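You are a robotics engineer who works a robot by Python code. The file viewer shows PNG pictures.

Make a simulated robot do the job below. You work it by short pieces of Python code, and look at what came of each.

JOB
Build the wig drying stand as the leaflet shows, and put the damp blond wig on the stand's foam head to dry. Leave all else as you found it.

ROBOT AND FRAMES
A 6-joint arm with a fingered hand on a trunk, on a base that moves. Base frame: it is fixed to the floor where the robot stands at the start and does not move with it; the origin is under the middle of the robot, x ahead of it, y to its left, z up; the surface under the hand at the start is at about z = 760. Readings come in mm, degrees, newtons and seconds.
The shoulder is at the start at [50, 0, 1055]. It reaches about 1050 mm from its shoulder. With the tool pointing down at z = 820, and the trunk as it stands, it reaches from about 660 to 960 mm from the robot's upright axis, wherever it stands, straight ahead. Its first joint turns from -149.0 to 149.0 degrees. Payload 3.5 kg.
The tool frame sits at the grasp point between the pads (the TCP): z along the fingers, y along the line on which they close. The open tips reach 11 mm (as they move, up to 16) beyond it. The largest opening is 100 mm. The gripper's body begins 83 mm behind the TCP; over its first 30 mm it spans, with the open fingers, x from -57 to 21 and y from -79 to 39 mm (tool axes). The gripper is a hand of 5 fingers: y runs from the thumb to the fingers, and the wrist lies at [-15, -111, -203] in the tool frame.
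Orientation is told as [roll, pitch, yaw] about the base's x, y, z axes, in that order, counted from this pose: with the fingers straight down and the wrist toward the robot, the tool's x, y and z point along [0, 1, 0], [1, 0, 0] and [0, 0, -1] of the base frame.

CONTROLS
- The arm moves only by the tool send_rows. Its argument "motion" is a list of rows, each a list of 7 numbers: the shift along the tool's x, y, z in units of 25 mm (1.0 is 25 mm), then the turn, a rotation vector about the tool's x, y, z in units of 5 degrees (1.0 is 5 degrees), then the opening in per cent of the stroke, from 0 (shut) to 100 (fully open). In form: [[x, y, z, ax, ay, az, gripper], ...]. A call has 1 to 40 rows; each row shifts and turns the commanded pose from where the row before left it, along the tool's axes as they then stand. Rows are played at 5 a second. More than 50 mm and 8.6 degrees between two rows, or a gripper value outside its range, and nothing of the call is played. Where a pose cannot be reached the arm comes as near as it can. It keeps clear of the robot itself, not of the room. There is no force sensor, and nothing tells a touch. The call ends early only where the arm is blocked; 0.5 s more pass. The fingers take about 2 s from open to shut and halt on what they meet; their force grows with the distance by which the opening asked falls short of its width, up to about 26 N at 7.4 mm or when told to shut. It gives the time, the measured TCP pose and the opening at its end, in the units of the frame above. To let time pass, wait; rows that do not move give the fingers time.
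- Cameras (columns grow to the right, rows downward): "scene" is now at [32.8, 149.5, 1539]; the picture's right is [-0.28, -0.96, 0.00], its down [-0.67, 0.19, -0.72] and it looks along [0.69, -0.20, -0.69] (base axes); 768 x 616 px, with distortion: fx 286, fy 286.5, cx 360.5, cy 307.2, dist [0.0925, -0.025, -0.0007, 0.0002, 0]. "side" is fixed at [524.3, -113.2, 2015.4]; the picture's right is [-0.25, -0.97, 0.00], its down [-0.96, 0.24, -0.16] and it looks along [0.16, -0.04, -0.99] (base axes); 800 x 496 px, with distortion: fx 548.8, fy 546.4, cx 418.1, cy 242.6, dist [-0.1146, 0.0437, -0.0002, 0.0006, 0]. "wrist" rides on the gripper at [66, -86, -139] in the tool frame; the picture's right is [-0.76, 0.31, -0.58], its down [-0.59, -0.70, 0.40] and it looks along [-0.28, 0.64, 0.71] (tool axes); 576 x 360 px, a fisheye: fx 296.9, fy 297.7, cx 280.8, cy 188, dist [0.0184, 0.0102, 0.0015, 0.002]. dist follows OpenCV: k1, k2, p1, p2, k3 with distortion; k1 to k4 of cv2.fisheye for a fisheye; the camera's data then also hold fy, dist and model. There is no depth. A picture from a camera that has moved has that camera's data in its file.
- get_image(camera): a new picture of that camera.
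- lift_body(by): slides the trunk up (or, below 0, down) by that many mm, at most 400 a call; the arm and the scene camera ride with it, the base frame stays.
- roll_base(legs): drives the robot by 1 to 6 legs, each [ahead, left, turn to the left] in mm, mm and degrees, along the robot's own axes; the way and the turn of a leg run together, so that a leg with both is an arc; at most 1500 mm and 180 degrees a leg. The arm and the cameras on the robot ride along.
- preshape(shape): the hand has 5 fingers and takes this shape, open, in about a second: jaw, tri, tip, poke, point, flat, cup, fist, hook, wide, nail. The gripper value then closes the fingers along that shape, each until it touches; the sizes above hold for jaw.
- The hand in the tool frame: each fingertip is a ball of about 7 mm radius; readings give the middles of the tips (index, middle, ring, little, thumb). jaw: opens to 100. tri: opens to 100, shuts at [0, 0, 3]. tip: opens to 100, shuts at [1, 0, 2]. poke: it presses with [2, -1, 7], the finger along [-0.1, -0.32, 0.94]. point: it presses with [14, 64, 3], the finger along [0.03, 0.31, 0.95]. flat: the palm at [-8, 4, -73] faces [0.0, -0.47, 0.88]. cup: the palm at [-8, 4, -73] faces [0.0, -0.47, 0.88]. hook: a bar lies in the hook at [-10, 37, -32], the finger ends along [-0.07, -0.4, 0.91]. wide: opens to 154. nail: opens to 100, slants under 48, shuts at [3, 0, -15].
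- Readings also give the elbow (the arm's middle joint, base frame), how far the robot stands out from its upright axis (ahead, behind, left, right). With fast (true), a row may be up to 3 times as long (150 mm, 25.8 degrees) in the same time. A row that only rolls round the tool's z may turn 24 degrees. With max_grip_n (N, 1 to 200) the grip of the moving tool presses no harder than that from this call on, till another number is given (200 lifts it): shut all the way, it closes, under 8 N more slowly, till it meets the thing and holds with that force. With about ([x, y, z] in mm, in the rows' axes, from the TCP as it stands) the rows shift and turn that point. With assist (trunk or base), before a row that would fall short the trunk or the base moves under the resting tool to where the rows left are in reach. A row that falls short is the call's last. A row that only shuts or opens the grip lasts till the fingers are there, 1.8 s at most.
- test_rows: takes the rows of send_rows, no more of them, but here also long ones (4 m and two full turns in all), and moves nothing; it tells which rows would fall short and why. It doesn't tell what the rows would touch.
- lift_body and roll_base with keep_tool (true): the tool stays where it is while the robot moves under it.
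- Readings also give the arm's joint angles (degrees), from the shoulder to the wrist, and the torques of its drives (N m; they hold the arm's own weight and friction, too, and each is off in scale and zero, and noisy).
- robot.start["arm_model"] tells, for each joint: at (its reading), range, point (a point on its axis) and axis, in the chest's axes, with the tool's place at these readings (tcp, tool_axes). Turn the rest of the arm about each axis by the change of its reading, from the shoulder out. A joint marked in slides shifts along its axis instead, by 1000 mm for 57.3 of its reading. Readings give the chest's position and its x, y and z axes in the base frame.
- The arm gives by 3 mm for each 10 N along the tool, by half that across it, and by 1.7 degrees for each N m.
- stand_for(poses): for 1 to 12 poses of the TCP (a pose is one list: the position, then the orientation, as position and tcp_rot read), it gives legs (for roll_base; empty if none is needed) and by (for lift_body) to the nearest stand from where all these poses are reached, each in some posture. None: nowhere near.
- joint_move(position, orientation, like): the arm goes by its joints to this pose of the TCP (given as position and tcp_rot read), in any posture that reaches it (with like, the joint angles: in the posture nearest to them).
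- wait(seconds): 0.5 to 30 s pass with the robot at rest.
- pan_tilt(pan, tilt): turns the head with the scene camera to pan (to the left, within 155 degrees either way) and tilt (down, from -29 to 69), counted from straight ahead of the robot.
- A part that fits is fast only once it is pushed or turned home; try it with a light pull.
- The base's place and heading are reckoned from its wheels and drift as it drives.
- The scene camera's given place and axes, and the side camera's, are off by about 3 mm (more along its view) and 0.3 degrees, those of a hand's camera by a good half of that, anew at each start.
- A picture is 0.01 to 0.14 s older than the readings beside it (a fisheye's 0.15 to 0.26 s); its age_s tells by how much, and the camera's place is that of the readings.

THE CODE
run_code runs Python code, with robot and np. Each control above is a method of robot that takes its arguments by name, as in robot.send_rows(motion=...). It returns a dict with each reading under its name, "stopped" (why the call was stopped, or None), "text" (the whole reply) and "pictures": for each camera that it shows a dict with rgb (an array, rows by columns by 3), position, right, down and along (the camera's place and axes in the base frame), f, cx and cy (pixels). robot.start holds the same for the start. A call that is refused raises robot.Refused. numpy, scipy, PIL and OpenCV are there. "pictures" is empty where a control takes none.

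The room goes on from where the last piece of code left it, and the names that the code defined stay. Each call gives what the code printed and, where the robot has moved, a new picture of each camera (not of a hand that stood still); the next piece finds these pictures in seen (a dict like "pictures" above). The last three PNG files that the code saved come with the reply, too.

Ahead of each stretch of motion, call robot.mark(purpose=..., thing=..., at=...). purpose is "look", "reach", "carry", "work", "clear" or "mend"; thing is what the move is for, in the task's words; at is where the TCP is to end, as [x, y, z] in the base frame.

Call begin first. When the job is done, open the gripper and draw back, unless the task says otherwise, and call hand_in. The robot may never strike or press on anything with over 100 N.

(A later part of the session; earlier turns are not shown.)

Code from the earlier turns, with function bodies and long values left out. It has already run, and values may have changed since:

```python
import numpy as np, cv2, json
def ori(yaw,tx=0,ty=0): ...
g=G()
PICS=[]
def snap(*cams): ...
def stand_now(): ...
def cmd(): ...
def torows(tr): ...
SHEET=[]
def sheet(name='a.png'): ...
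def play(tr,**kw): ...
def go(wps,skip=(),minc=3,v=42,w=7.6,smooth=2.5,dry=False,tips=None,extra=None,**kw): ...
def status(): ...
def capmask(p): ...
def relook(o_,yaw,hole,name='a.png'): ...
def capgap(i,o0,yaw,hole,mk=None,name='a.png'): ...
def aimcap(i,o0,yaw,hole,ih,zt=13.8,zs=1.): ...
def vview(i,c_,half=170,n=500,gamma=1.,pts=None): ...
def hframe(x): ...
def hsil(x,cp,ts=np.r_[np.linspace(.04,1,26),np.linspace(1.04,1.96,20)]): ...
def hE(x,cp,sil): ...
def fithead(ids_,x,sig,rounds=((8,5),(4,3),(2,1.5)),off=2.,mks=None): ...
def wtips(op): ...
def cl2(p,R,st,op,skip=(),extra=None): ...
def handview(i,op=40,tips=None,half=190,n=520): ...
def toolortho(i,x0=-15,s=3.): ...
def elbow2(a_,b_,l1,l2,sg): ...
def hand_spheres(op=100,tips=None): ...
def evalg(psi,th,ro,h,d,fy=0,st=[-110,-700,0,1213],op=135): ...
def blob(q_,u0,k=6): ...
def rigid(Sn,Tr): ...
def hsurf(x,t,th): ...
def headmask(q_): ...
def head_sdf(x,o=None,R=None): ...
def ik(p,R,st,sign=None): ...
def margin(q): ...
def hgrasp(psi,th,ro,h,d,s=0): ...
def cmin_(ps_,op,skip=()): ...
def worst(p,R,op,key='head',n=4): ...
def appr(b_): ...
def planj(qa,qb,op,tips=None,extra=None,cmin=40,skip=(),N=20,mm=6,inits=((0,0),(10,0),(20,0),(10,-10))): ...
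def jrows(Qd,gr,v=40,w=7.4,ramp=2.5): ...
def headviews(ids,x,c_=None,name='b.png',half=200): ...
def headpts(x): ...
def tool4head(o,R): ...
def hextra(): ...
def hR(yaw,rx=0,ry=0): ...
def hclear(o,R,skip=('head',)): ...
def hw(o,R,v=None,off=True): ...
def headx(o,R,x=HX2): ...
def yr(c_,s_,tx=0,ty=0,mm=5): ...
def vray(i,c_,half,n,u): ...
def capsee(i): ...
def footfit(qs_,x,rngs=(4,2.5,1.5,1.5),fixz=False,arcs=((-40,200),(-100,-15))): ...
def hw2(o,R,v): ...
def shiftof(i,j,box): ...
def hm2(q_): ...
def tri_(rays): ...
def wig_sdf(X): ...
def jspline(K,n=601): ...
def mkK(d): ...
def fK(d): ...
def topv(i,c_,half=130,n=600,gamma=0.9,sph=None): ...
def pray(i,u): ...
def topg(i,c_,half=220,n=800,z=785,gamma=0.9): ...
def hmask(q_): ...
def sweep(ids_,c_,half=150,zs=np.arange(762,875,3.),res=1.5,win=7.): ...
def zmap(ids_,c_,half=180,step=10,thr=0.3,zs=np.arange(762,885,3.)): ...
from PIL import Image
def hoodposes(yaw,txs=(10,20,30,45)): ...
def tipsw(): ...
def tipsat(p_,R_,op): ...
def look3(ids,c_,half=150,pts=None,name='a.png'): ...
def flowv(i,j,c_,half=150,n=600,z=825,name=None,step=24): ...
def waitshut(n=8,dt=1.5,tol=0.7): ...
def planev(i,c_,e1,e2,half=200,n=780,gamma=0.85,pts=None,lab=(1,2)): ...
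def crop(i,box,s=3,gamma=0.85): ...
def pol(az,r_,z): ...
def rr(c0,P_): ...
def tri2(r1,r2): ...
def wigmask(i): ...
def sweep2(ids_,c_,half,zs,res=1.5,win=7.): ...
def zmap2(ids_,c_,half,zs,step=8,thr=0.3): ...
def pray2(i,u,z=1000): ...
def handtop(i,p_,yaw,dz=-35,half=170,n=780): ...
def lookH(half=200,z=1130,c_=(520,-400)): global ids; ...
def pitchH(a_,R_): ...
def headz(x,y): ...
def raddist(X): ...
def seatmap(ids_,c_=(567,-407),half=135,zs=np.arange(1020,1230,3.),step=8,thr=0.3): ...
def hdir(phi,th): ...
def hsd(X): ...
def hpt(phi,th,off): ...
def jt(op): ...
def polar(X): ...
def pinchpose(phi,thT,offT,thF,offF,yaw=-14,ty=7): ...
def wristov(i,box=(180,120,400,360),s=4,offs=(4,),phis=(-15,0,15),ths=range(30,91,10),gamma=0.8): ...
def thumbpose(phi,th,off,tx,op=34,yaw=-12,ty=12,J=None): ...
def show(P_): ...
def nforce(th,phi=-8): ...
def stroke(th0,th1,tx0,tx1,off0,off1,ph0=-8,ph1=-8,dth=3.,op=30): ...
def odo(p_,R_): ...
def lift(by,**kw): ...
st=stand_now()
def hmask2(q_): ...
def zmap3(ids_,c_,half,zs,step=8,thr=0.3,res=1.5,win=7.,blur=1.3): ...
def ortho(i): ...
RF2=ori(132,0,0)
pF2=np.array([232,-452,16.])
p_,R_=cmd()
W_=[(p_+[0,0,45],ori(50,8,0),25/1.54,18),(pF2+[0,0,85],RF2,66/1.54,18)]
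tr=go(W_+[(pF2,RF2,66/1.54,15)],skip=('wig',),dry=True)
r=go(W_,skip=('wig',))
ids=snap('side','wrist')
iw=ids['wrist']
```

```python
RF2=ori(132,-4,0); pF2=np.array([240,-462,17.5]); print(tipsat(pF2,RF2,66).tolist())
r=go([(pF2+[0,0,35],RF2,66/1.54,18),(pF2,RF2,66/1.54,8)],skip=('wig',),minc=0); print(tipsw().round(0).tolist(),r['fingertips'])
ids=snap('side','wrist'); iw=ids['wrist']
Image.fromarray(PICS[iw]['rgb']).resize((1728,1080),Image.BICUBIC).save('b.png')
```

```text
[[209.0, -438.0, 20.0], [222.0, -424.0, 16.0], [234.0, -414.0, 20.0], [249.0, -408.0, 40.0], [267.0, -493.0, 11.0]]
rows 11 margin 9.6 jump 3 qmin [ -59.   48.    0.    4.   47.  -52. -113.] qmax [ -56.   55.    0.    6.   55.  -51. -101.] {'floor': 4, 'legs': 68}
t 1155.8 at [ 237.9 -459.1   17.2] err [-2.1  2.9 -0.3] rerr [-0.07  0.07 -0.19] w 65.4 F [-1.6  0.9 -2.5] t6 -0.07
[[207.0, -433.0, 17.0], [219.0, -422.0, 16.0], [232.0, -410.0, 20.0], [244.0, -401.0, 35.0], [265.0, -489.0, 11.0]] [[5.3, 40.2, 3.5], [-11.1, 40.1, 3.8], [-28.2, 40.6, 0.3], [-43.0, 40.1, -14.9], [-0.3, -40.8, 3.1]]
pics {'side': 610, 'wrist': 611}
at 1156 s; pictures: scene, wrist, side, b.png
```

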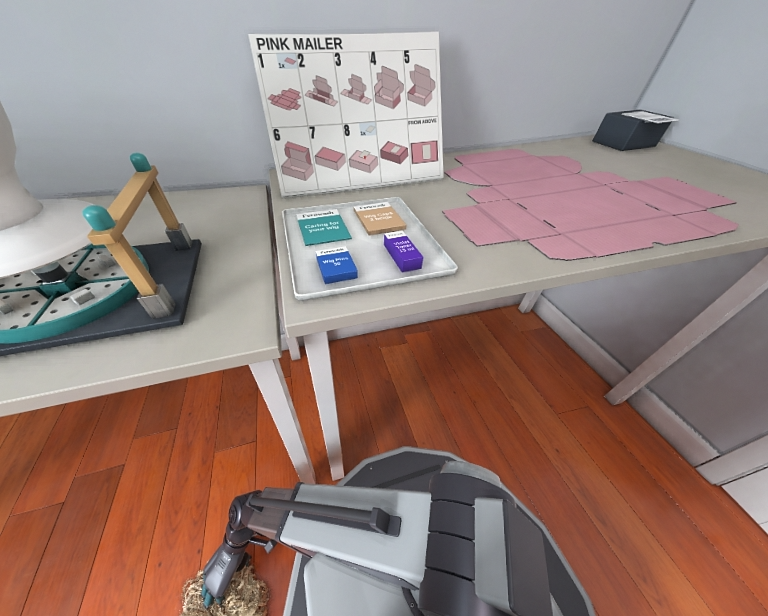

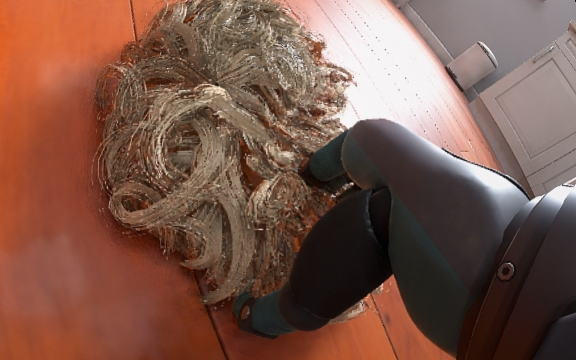

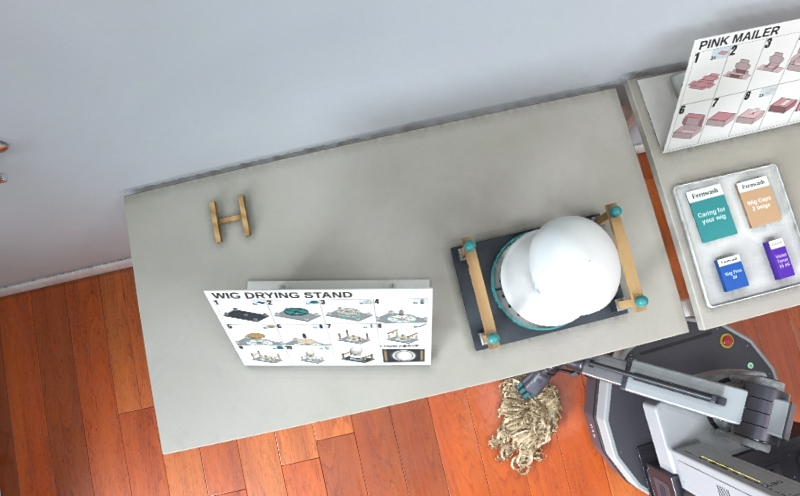

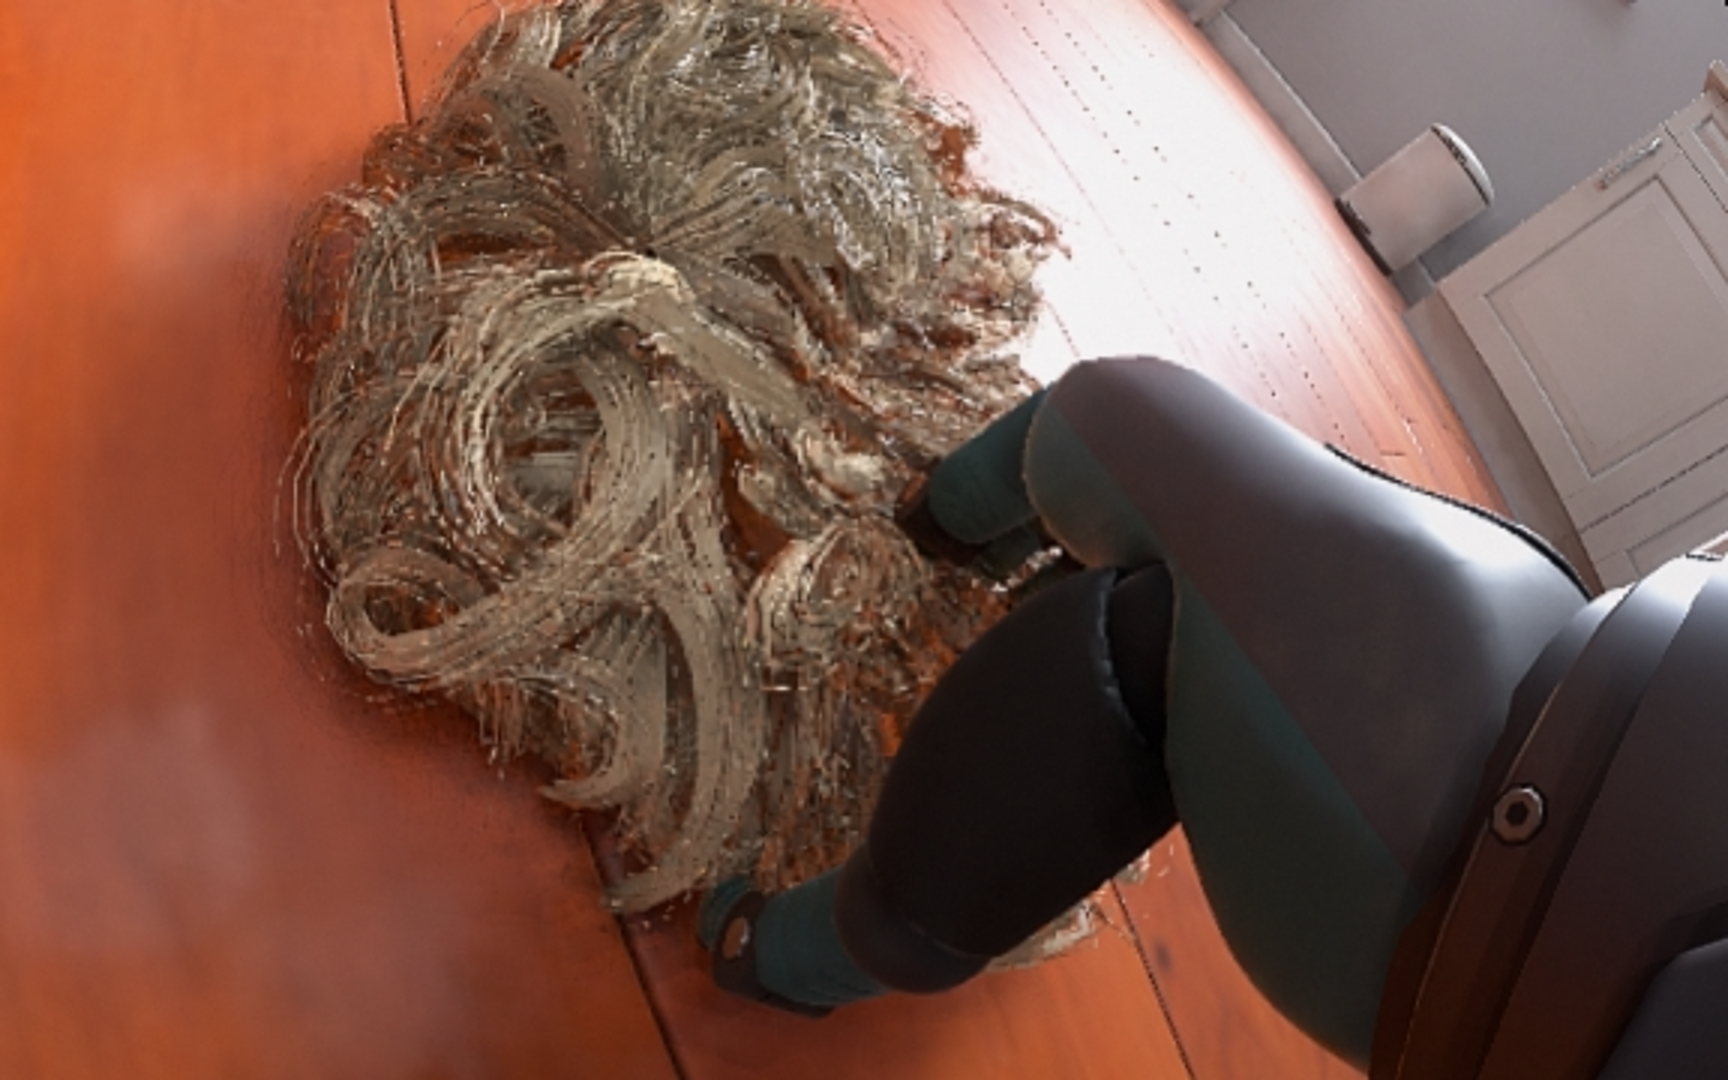

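```python
p_,R_=cmd(); r=play([(p_+[0,0,-2],R_,66/1.54),(p_+[0,0,-2],R_,0)]); print(r['fingertips'])
def waitshut(n=6,dt=1.5):
    r=g.last
    for k in range(n):
        f0=np.array(r['fingertips']); r=robot.wait(seconds=dt); g.last=r; print(r['time_s'],r['gripper_width'],r['fingertips'])
        if np.abs(np.array(r['fingertips'])-f0)[[0,1,4]].max()<2.5: break
    return r
r=waitshut(); status()
ids=snap('side','wrist'); iw=ids['wrist']
Image.fromarray(PICS[iw]['rgb']).resize((1728,1080),Image.BICUBIC).save('b.png')
```

```text
t 1157.7 at [ 237.3 -459.    16.4] err [-2.7  3.   0.9] rerr [-0.06  0.22 -0.08] w 38.9 F [-4.   3.3  0.8] t6 -0.08
[[5.6, 28.3, 3.7], [-11.8, 25.9, 3.9], [-28.2, 17.6, -0.1], [-43.2, 25.0, -10.0], [-0.5, -28.2, 3.0]]
1159.5 2.3 [[4.4, 9.9, 2.6], [-11.2, 10.9, 3.6], [-28.0, 4.4, 0.3], [-41.7, 6.0, -11.7], [-0.3, -8.3, 3.2]]
1161.2 1.1 [[1.4, 10.8, 2.6], [-11.2, 10.1, 4.8], [-28.6, 3.0, 0.4], [-42.3, 4.1, -11.9], [-0.3, -7.8, 3.0]]
1162.8 1.0 [[1.4, 10.8, 2.6], [-11.2, 10.1, 4.8], [-28.6, 3.0, 0.4], [-42.3, 4.1, -11.9], [-0.3, -7.8, 3.0]]
t 1162.8 at [ 240.  -458.9   17.2] err [-0.   3.1  1.7] rerr [-0.14  0.01 -0.29] w 1.0 F [-2.7  2.4  2.4] t6 -0.03
pics {'side': 612, 'wrist': 613}
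at 1163 s; pictures: scene, wrist, side, b.png
```

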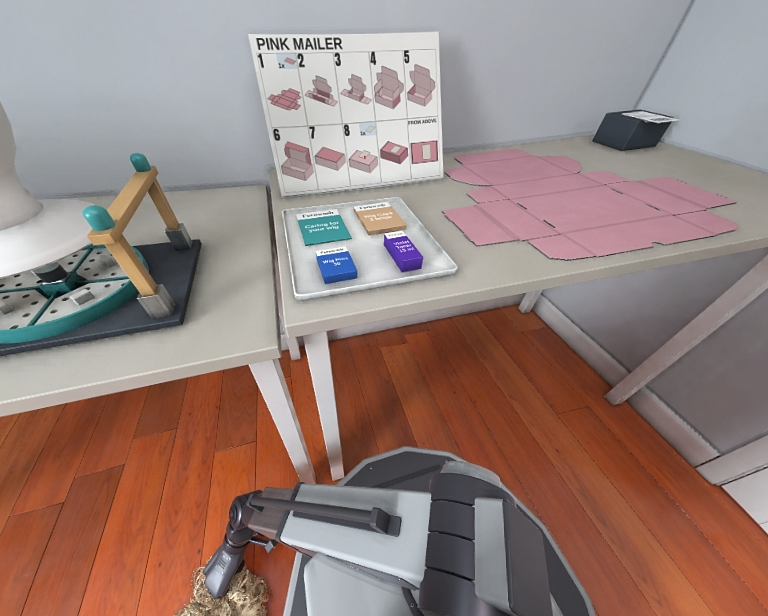

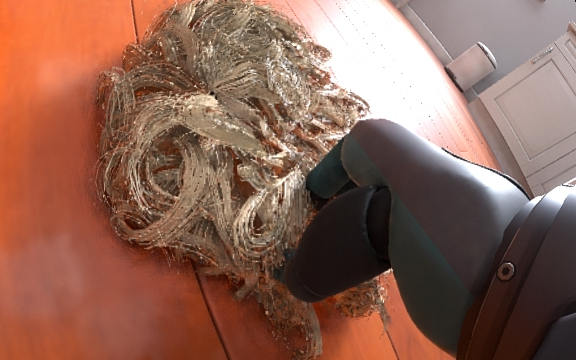

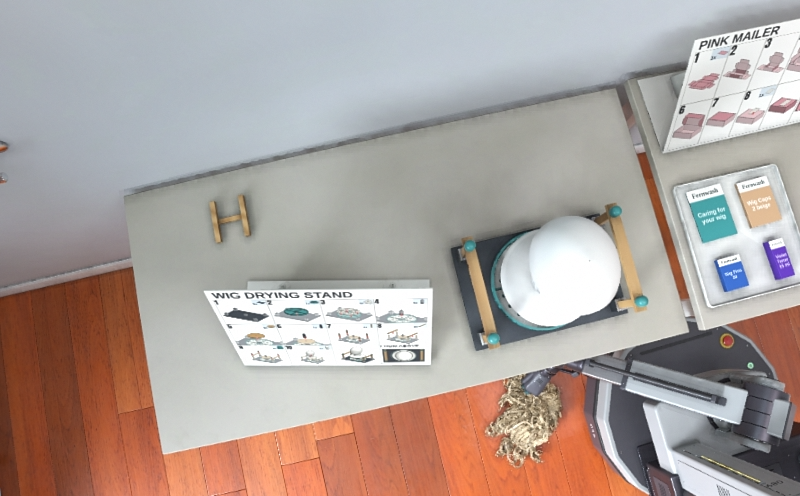

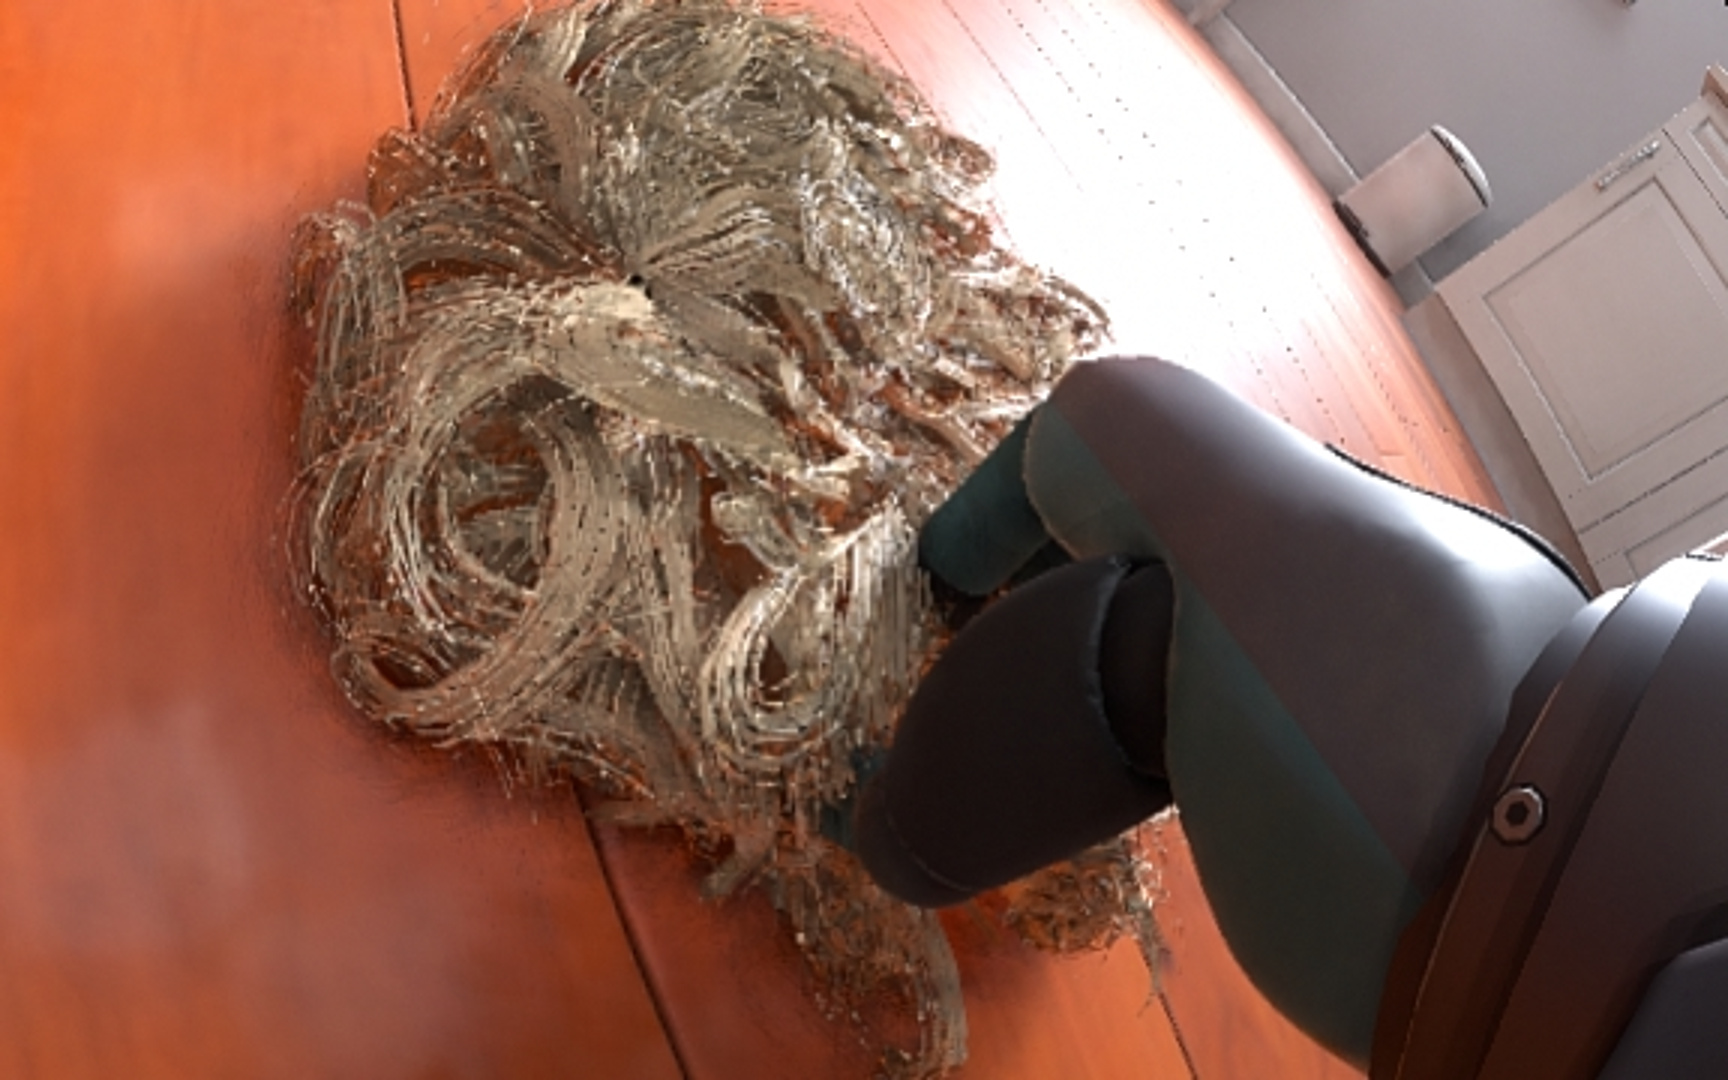

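```python
robot.mark(purpose='carry',thing='wig',at=[215,-400,340])
p_,R_=cmd()
r=go([(p_+[-2,2,45],R_,0,10),(np.array([222,-425,170.]),ori(126,-2,0),0,22),(np.array([215,-390,335.]),ori(112,0,0),0,26)],skip=('wig',),minc=-3); print(r['fingertips'])
ids=snap('side','scene','wrist'); iw=ids['wrist']
Image.fromarray(PICS[iw]['rgb']).resize((1152,720),Image.BICUBIC).save('b.png')
SHEET.clear(); SHEET.append(topg(ids['side'],(200,-390),170,780,z=270,gamma=1.1)); SHEET.append(vview(ids['scene'],(215,-390,250),190,780,gamma=0.9)); sheet('a.png')
```

```text
rows 20 margin -5.0 jump 5 qmin [ -67.   48.    0.   -1.   30.  -56. -113.] qmax [-56.  81.   0.   6.  55. -51. -56.] {'floor': 6, 'legs': 68}
Traceback (most recent call last):
  File "code620", line 3, in <module>
    r=go([(p_+[-2,2,45],R_,0,10),(np.array([222,-425,170.]),ori(126,-2,0),0,22),(np.array([215,-390,335.]),ori(112,0,0),0,26)],skip=('wig',),minc=-3); print(r['fingertips'])
  File "code82", line 15, in go
    assert m>0.3 and j<30,'reach'; assert min(cl.values())>minc,'clearance'
           ^^^^^^^^^^^^^^
AssertionError: reach
at 1163 s; pictures: none, as the robot has not moved
```

```python
W_=[(p_+[-2,3,45],R_,0,10),(np.array([222,-405,170.]),ori(126,-2,0),0,22),(np.array([215,-335,335.]),ori(112,0,0),0,26)]
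r=go(W_,skip=('wig',),minc=-3); print(r['fingertips'])
ids=snap('side','scene','wrist'); iw=ids['wrist']
Image.fromarray(PICS[iw]['rgb']).resize((1152,720),Image.BICUBIC).save('b.png')
SHEET.clear(); SHEET.append(topg(ids['side'],(200,-340),170,780,z=270,gamma=1.1)); SHEET.append(vview(ids['scene'],(215,-340,250),190,780,gamma=0.9)); sheet('a.png')
```

```text
rows 21 margin 9.6 jump 5 qmin [ -69.   48.    0.    2.   29.  -56. -113.] qmax [-56.  82.   0.   6.  55. -51. -53.] {'floor': 6, 'legs': 68}
t 1167.2 at [ 214.  -331.4  332.4] err [-1.   3.6 -2.6] rerr [-0.06 -0.13 -0.3 ] w 2.6 F [ 0.1 -0.3 -1.1] t6 0.02
[[8.1, 9.5, 3.4], [-11.2, 10.1, 4.8], [-28.6, 3.0, 0.4], [-42.3, 4.1, -11.9], [-0.1, -7.7, 2.5]]
pics {'side': 614, 'scene': 615, 'wrist': 616}
at 1169 s; pictures: scene, wrist, side, b.png, a.png
```

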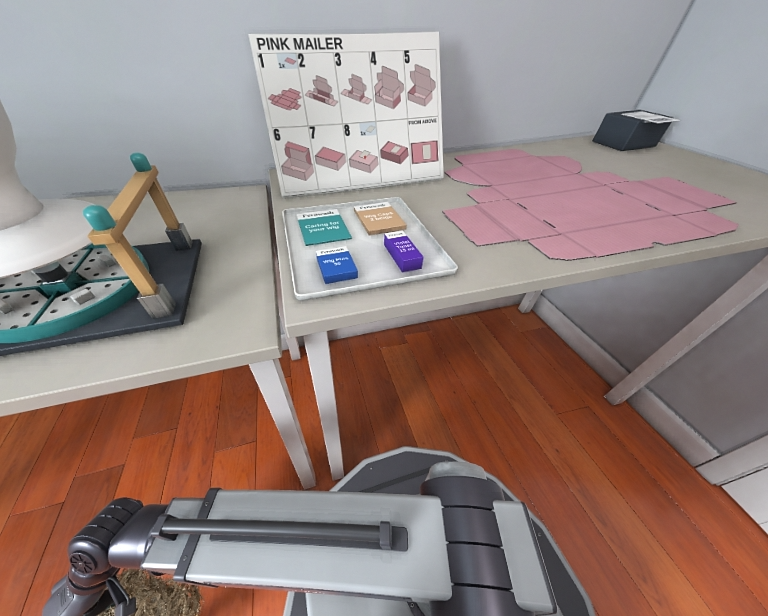

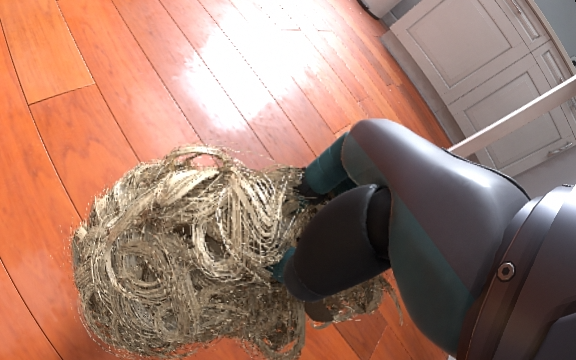

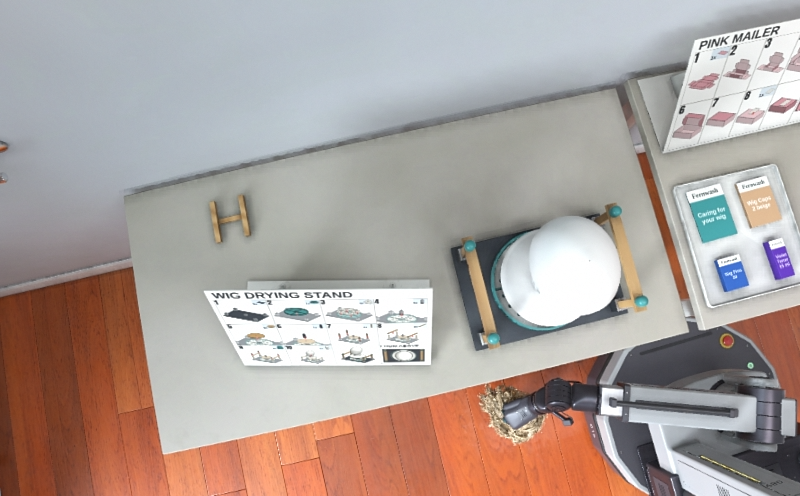

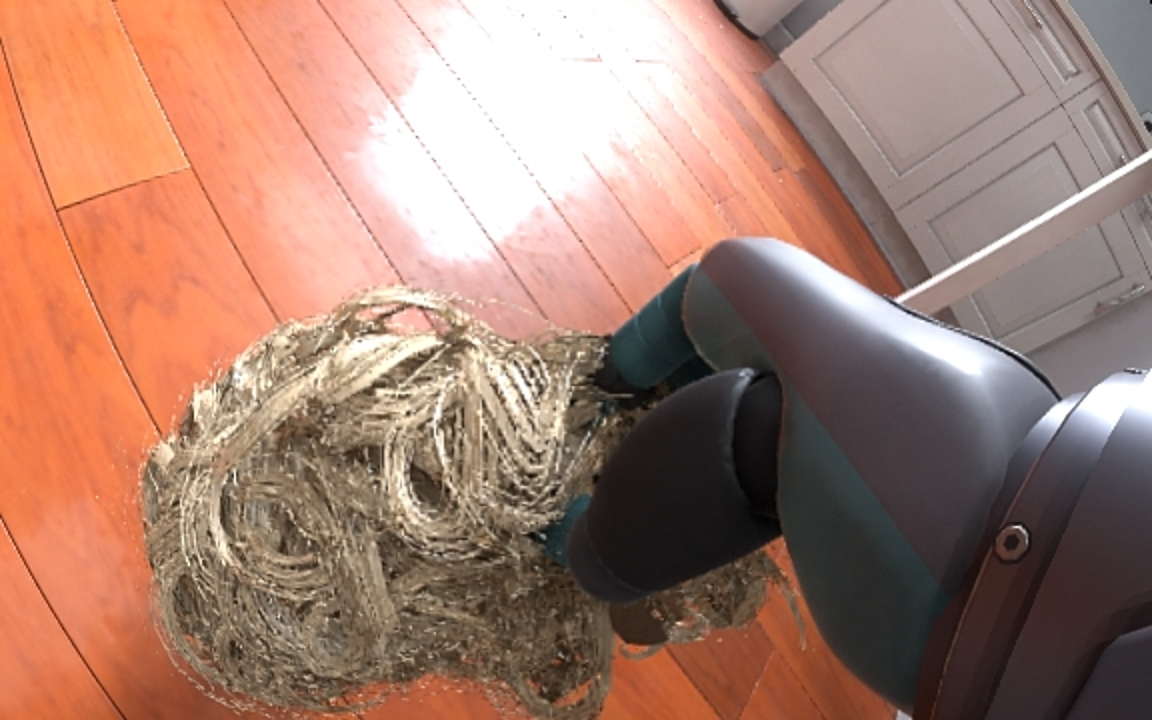

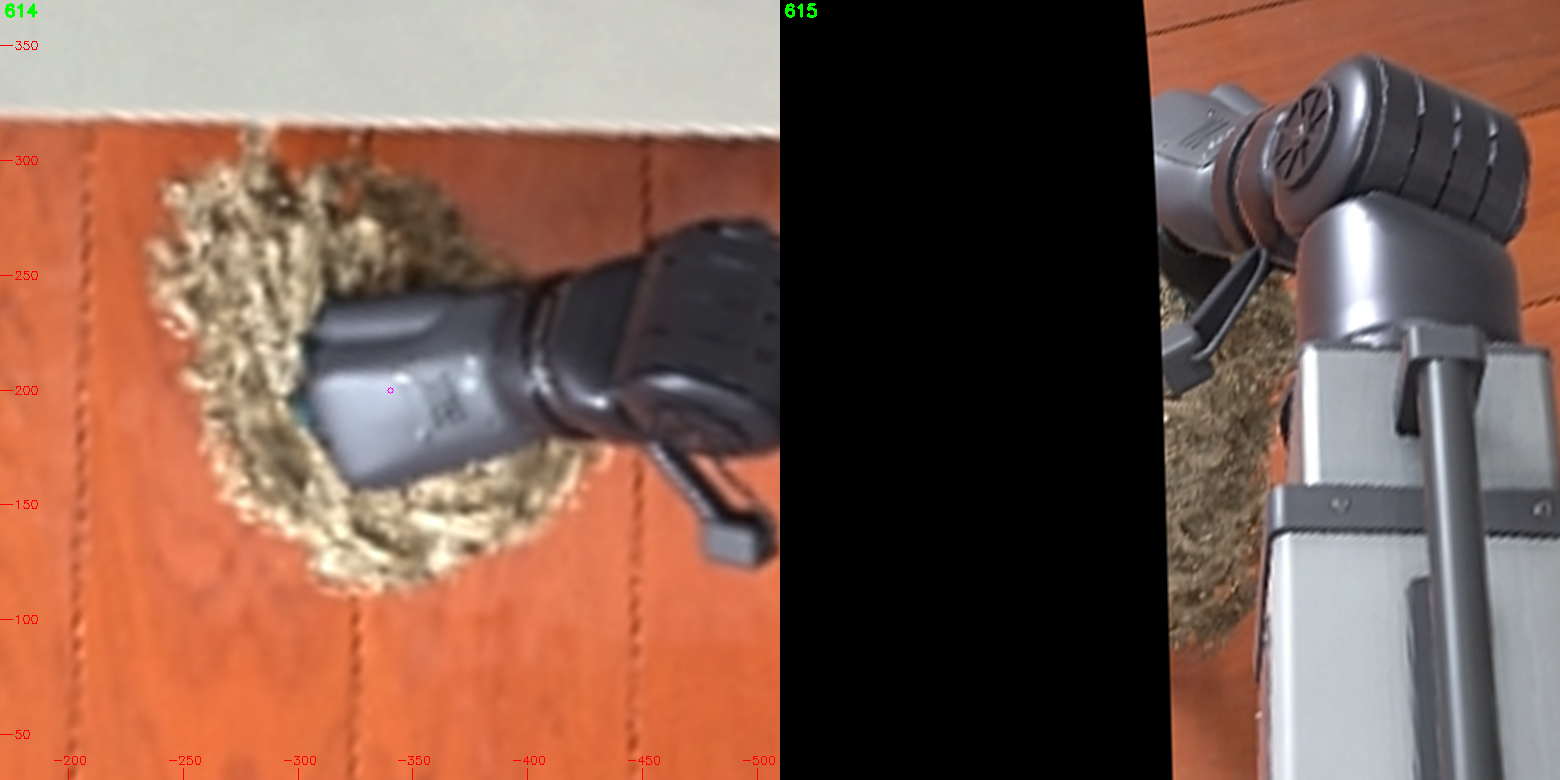

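```python
robot.mark(purpose='carry',thing='wig',at=[370,-385,1220])
r=lift(400); print(r['fingertips']); snap('side','wrist'); r=lift(200); print(r['fingertips']); st=stand_now()
ids=snap('side','scene','wrist'); iw=ids['wrist']
Image.fromarray(PICS[iw]['rgb']).resize((1152,720),Image.BICUBIC).save('b.png')
SHEET.clear(); SHEET.append(topg(ids['side'],(215,-335),170,780,z=860,gamma=1.1)); SHEET.append(topg(ids['side']-2,(215,-335),170,780,z=660,gamma=1.1)); sheet('a.png')
```

```text
lift 400 None [  45.7 -911.8    0.7 1012.2]
t 1175.2 at [ 214.2 -330.8  731.5] err [0. 0. 0.] rerr [0. 0. 0.] w 2.6 F [-0.   1.2 -2.6] t6 0.04
[[8.1, 9.5, 3.4], [-11.2, 10.1, 4.8], [-28.6, 3.0, 0.4], [-42.3, 4.1, -11.9], [-0.1, -7.7, 2.5]]
pics {'side': 617, 'wrist': 618}
lift 200 None [  44.7 -911.7    0.7 1209.4]
t 1179.8 at [ 211.6 -331.7  933.4] err [0. 0. 0.] rerr [0. 0. 0.] w 2.6 F [ 0.1  1.1 -2.1] t6 0.04
[[8.1, 9.5, 3.4], [-11.2, 10.1, 4.8], [-28.6, 3.0, 0.4], [-42.3, 4.1, -11.9], [-0.1, -7.7, 2.5]]
pics {'side': 619, 'scene': 620, 'wrist': 621}
at 1182 s; pictures: scene, wrist, side, b.png, a.png
```

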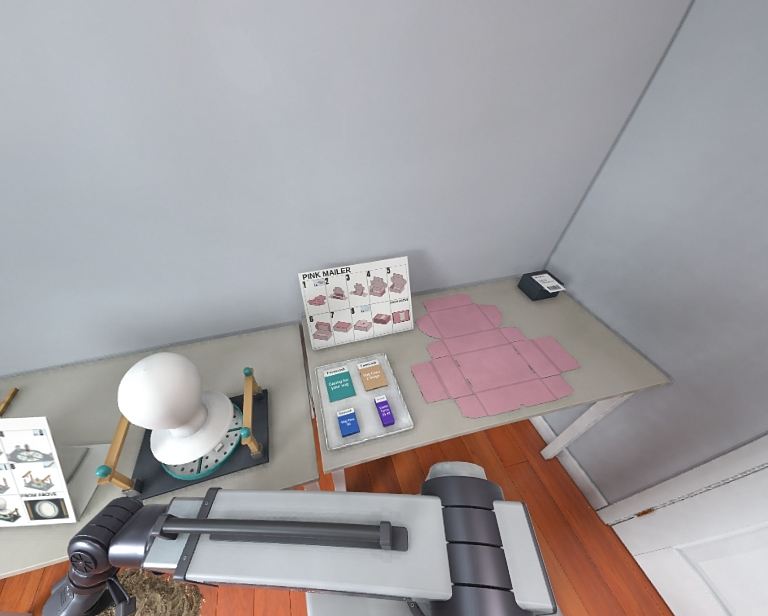

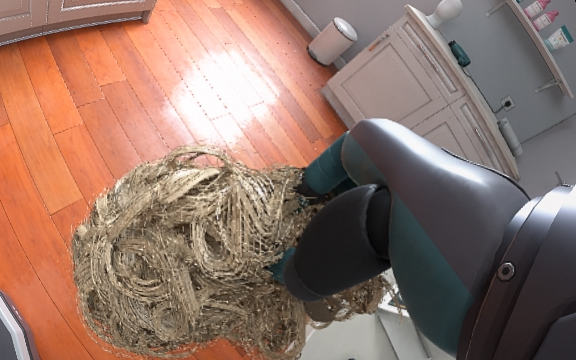

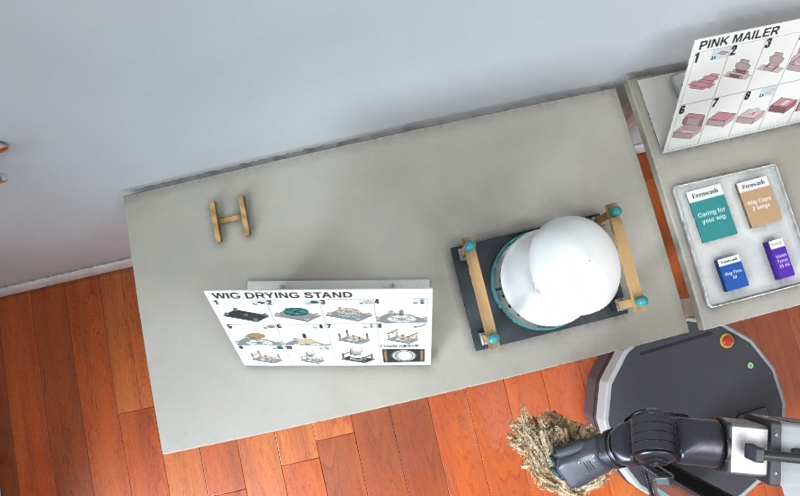

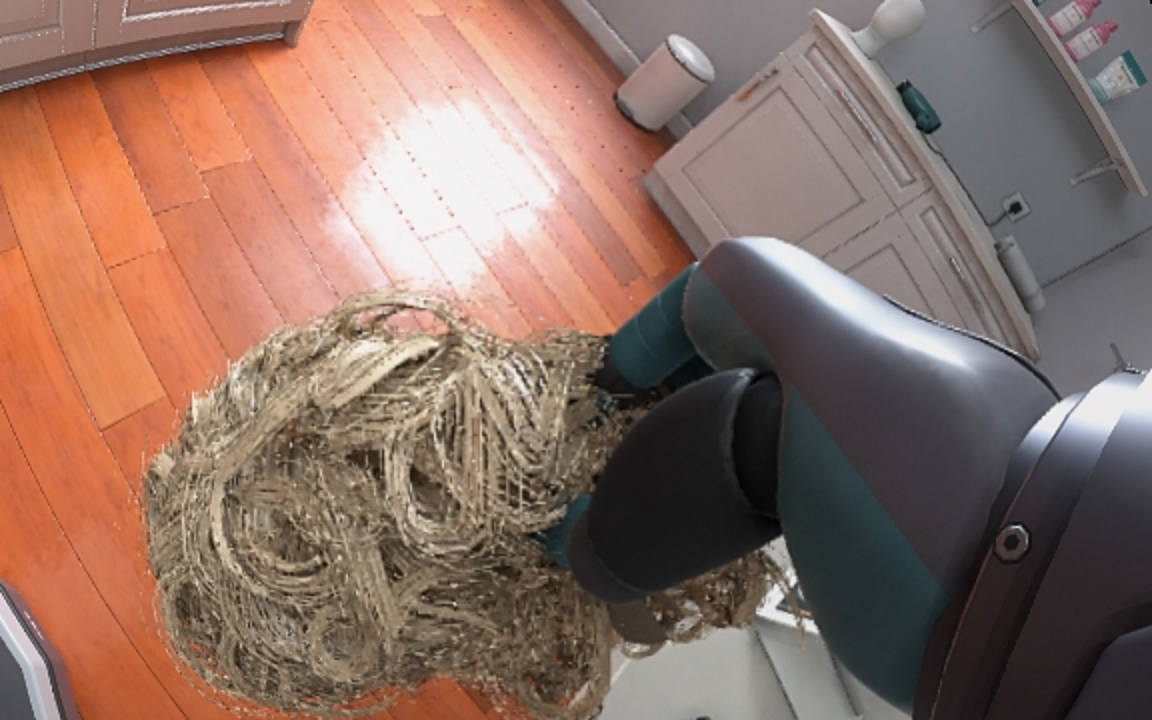

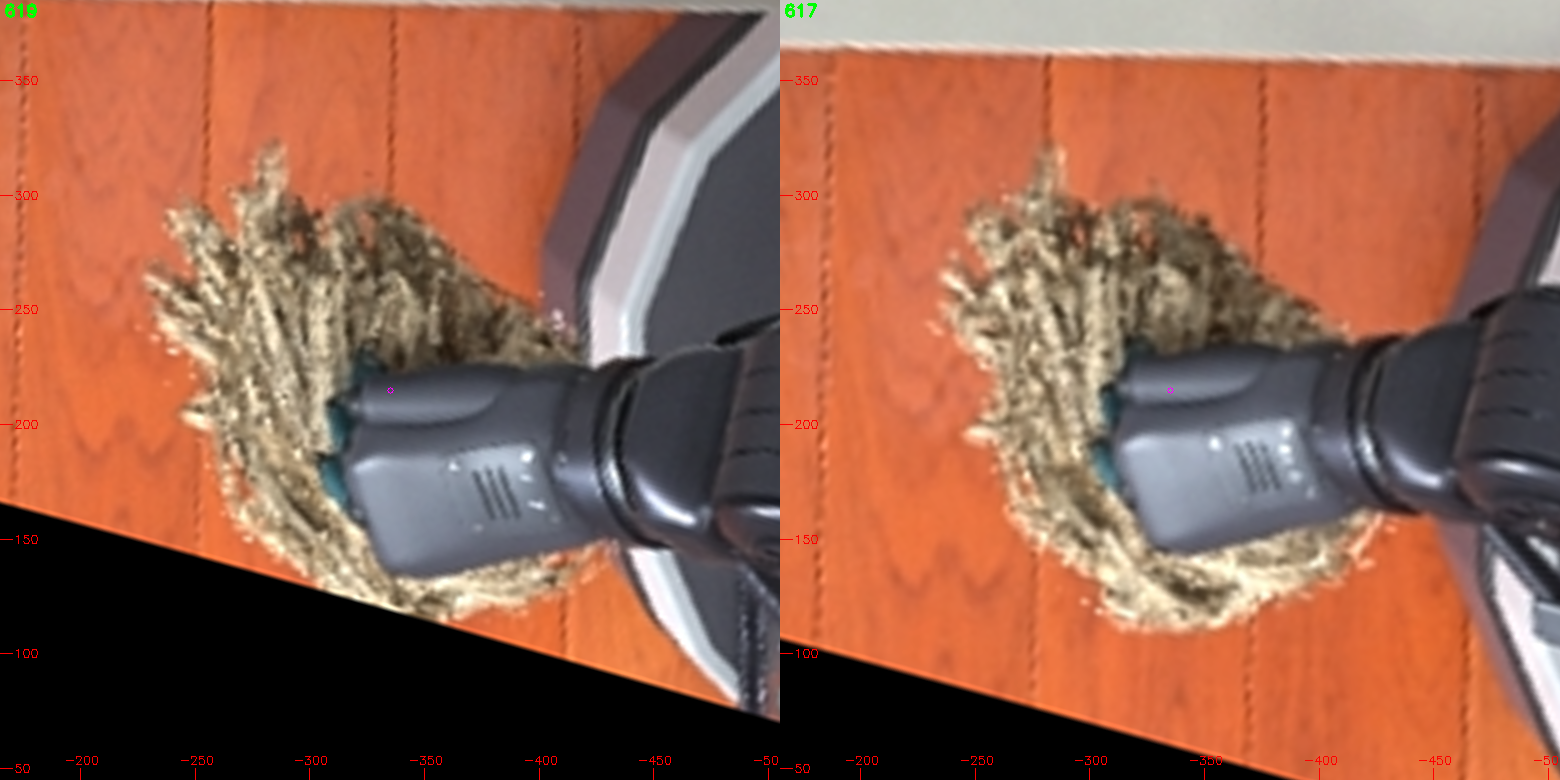

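```python
st=stand_now(); st[3]=1212
for yw in (92,100,110):
  print('yaw',yw)
  for az,r_,z in ((185,190,1215),(185,90,1195),(5,0,1185),(5,60,1160),(5,85,1125),(5,100,1095)):
    print('  ',az,r_,z,[round(margin(ik(pol(az,r_,z),ori(yw,tx,ty),st)[0])) for tx,ty in ((0,0),(0,10),(0,20),(-10,10),(-10,20),(-15,30),(0,-10))], ik(pol(az,r_,z),ori(yw,0,10),st)[0].round(0))
Image.fromarray(crop(620,(40,480,300,616),5,0.8)).save('a.png')
Image.fromarray(crop(619,(495,395,625,496),10,1.0)).save('b.png')
```

```text
yaw 92
   185 190 1215 [15, 22, 22, 12, 19, 22, 8] [-48. 112.   0.   4.  31. -88. -35.]
   185 90 1195 [27, 24, 22, 25, 23, 20, 28] [-41. 107.   0.   7.  34. -88. -43.]
   5 0 1185 [21, 19, 17, 19, 17, 14, 25] [-36. 105.   0.  11.  35. -88. -48.]
   5 60 1160 [19, 16, 14, 16, 13, 11, 22] [-34. 102.   0.  14.  36. -88. -51.]
   5 85 1125 [18, 15, 13, 15, 12, 9, 23] [-33.  99.   0.  15.  36. -86. -54.]
   5 100 1095 [18, 15, 12, 14, 11, 7, 23] [-32.  96.   0.  15.  36. -84. -56.]
yaw 100
   185 190 1215 [19, 21, 18, 18, 20, 18, 11] [-47. 111.   0.   5.  34. -92. -42.]
   185 90 1195 [16, 13, 12, 14, 12, 9, 19] [-40. 107.   0.   8.  36. -92. -49.]
   5 0 1185 [10, 8, 7, 8, 6, 4, 14] [-36. 104.   0.  12.  37. -93. -54.]
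   5 60 1160 [8, 5, 4, 5, 2, 0, 12] [-33. 101.   0.  15.  37. -92. -58.]
   5 85 1125 [8, 4, 3, 4, 1, -2, 12] [-33.  98.   0.  16.  37. -90. -60.]
   5 100 1095 [8, 4, 2, 4, 0, -3, 13] [-32.  96.   0.  16.  38. -89. -62.]
yaw 110
   185 190 1215 [9, 8, 7, 8, 6, 5, 12] [-47. 110.   0.   6.  37. -97. -50.]
   185 90 1195 [2, 0, -1, 0, -2, -3, 6] [-40. 106.   0.  10.  38. -98. -57.]
   5 0 1185 [-2, -5, -7, -5, -7, -9, 1] [-36. 104.   0.  14.  39. -98. -62.]
   5 60 1160 [-4, -7, -10, -8, -10, -12, 2] [-34. 101.   0.  16.  39. -98. -66.]
   5 85 1125 [-3, -8, -10, -8, -11, -14, 5] [-33.  98.   0.  17.  38. -96. -68.]
   5 100 1095 [-2, -8, -10, -7, -12, -15, 7] [-32.  96.   0.  18.  38. -95. -70.]
at 1182 s; pictures: a.png, b.png
```

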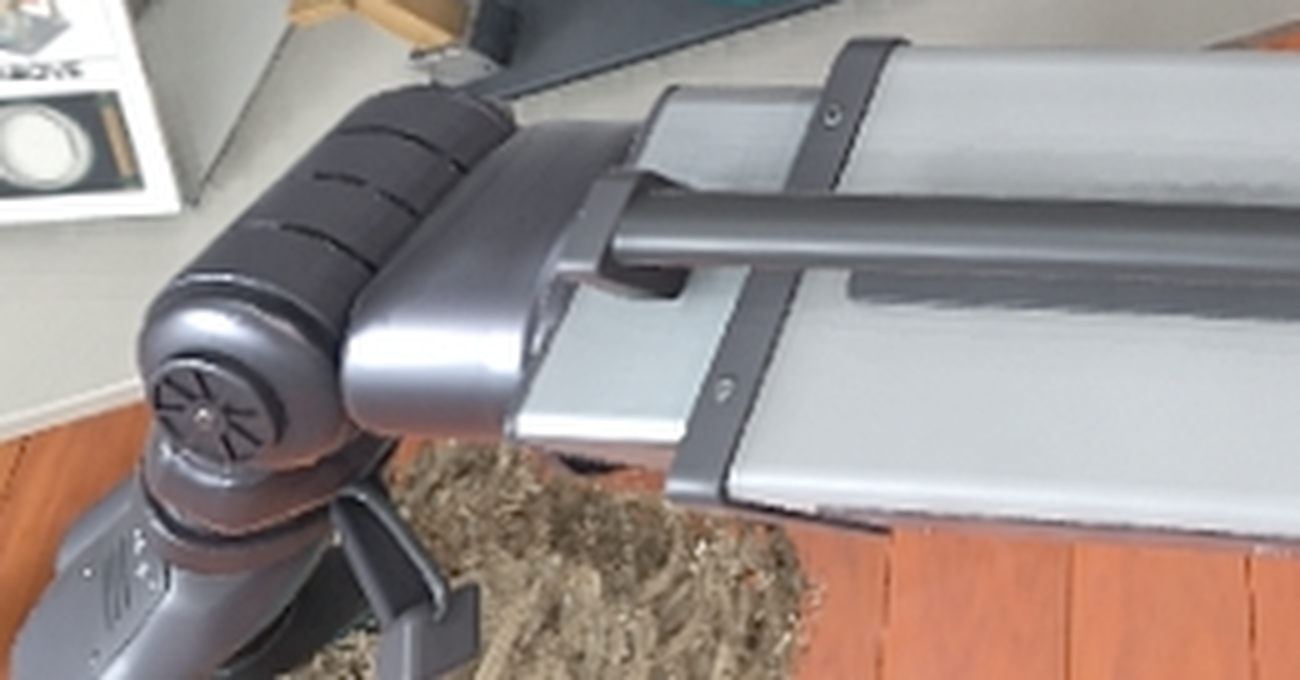

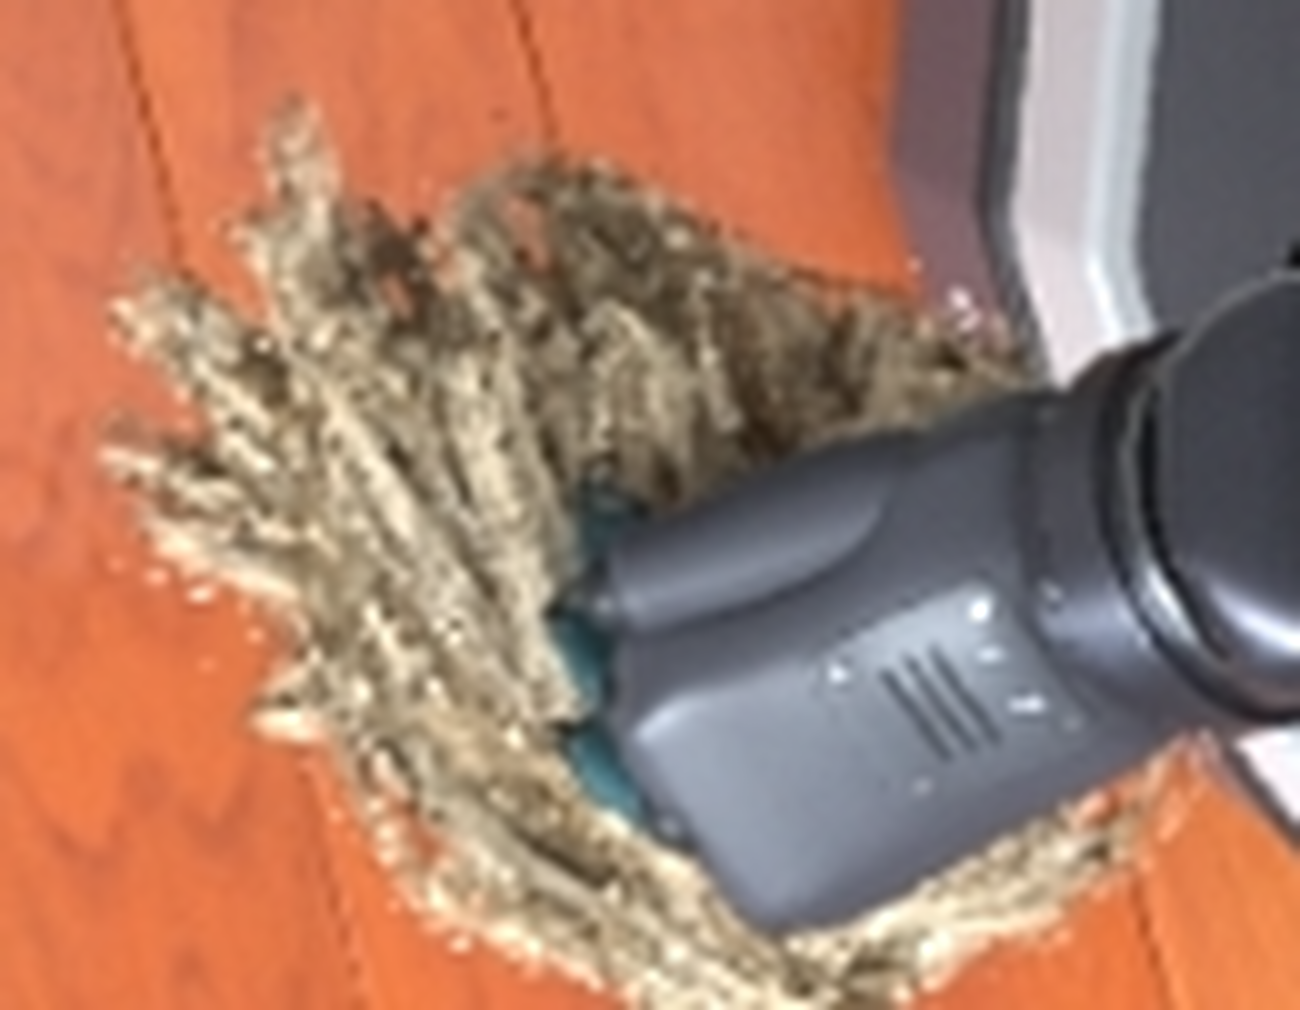

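```python
st=stand_now()
print(st)
status()
```

```text
[np.float64(44.65595811523705), np.float64(-911.7395253745602), np.float64(0.701935984390381), np.float64(1209.4)]
t 1179.8 at [ 211.6 -331.7  933.4] err [0. 0. 0.] rerr [0. 0. 0.] w 2.6 F [ 0.1  1.1 -2.1] t6 0.04
at 1182 s; pictures: none, as the robot has not moved
```

```python
ids=snap('side','scene','wrist')
SHEET.clear()
SHEET.append(topg(ids['side'],(230,-330),220,780,z=880,gamma=0.9))
SHEET.append(vview(ids['scene'],(212,-332,850),230,780,gamma=0.8))
sheet('a.png')
Image.fromarray(PICS[ids['wrist']]['rgb']).resize((1152,720),Image.BICUBIC).save('b.png')
print(g.last['fingertips'], g.last.get('head'))
print(g.last['text'])
```

```text
pics {'side': 622, 'scene': 623, 'wrist': 624}
[[8.1, 9.5, 3.4], [-11.2, 10.1, 4.8], [-28.6, 3.0, 0.4], [-42.3, 4.1, -11.9], [-0.1, -7.7, 2.5]] None
time_s: 1179.8
position: [214.6, -354.0, 933.4]
tcp_rot: [-0.1, 0.1, 114.1]
gripper_width: 2.6
shape: wide
fingertips: [[8.1, 9.5, 3.4], [-11.2, 10.1, 4.8], [-28.6, 3.0, 0.4], [-42.3, 4.1, -11.9], [-0.1, -7.7, 2.5]]
joint angles: [-69.7, 81.8, 0.0, 2.1, 28.6, -55.9, -52.2]
joint torques: [-0.65, 16.17, 2.39, -4.93, 0.75, 0.45, -0.04]
elbow: [245.5, -544.3, 1150.2]
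trunk travel left (down, up): [-709.0, 1.0]
robot x, y, heading: [76.1, -941.3, 3.1]
stands out: [310.0, 338.0, 630.0, 310.0]
chest position: [72.1, -940.5, 1209.4]
chest axes: [[0.9986, 0.053, 0.0015], [-0.053, 0.9986, -0.0019], [-0.0016, 0.0018, 1.0]]
head pan, tilt: [-16.1, 43.9]
at 1183 s; pictures: a.png, b.png
```

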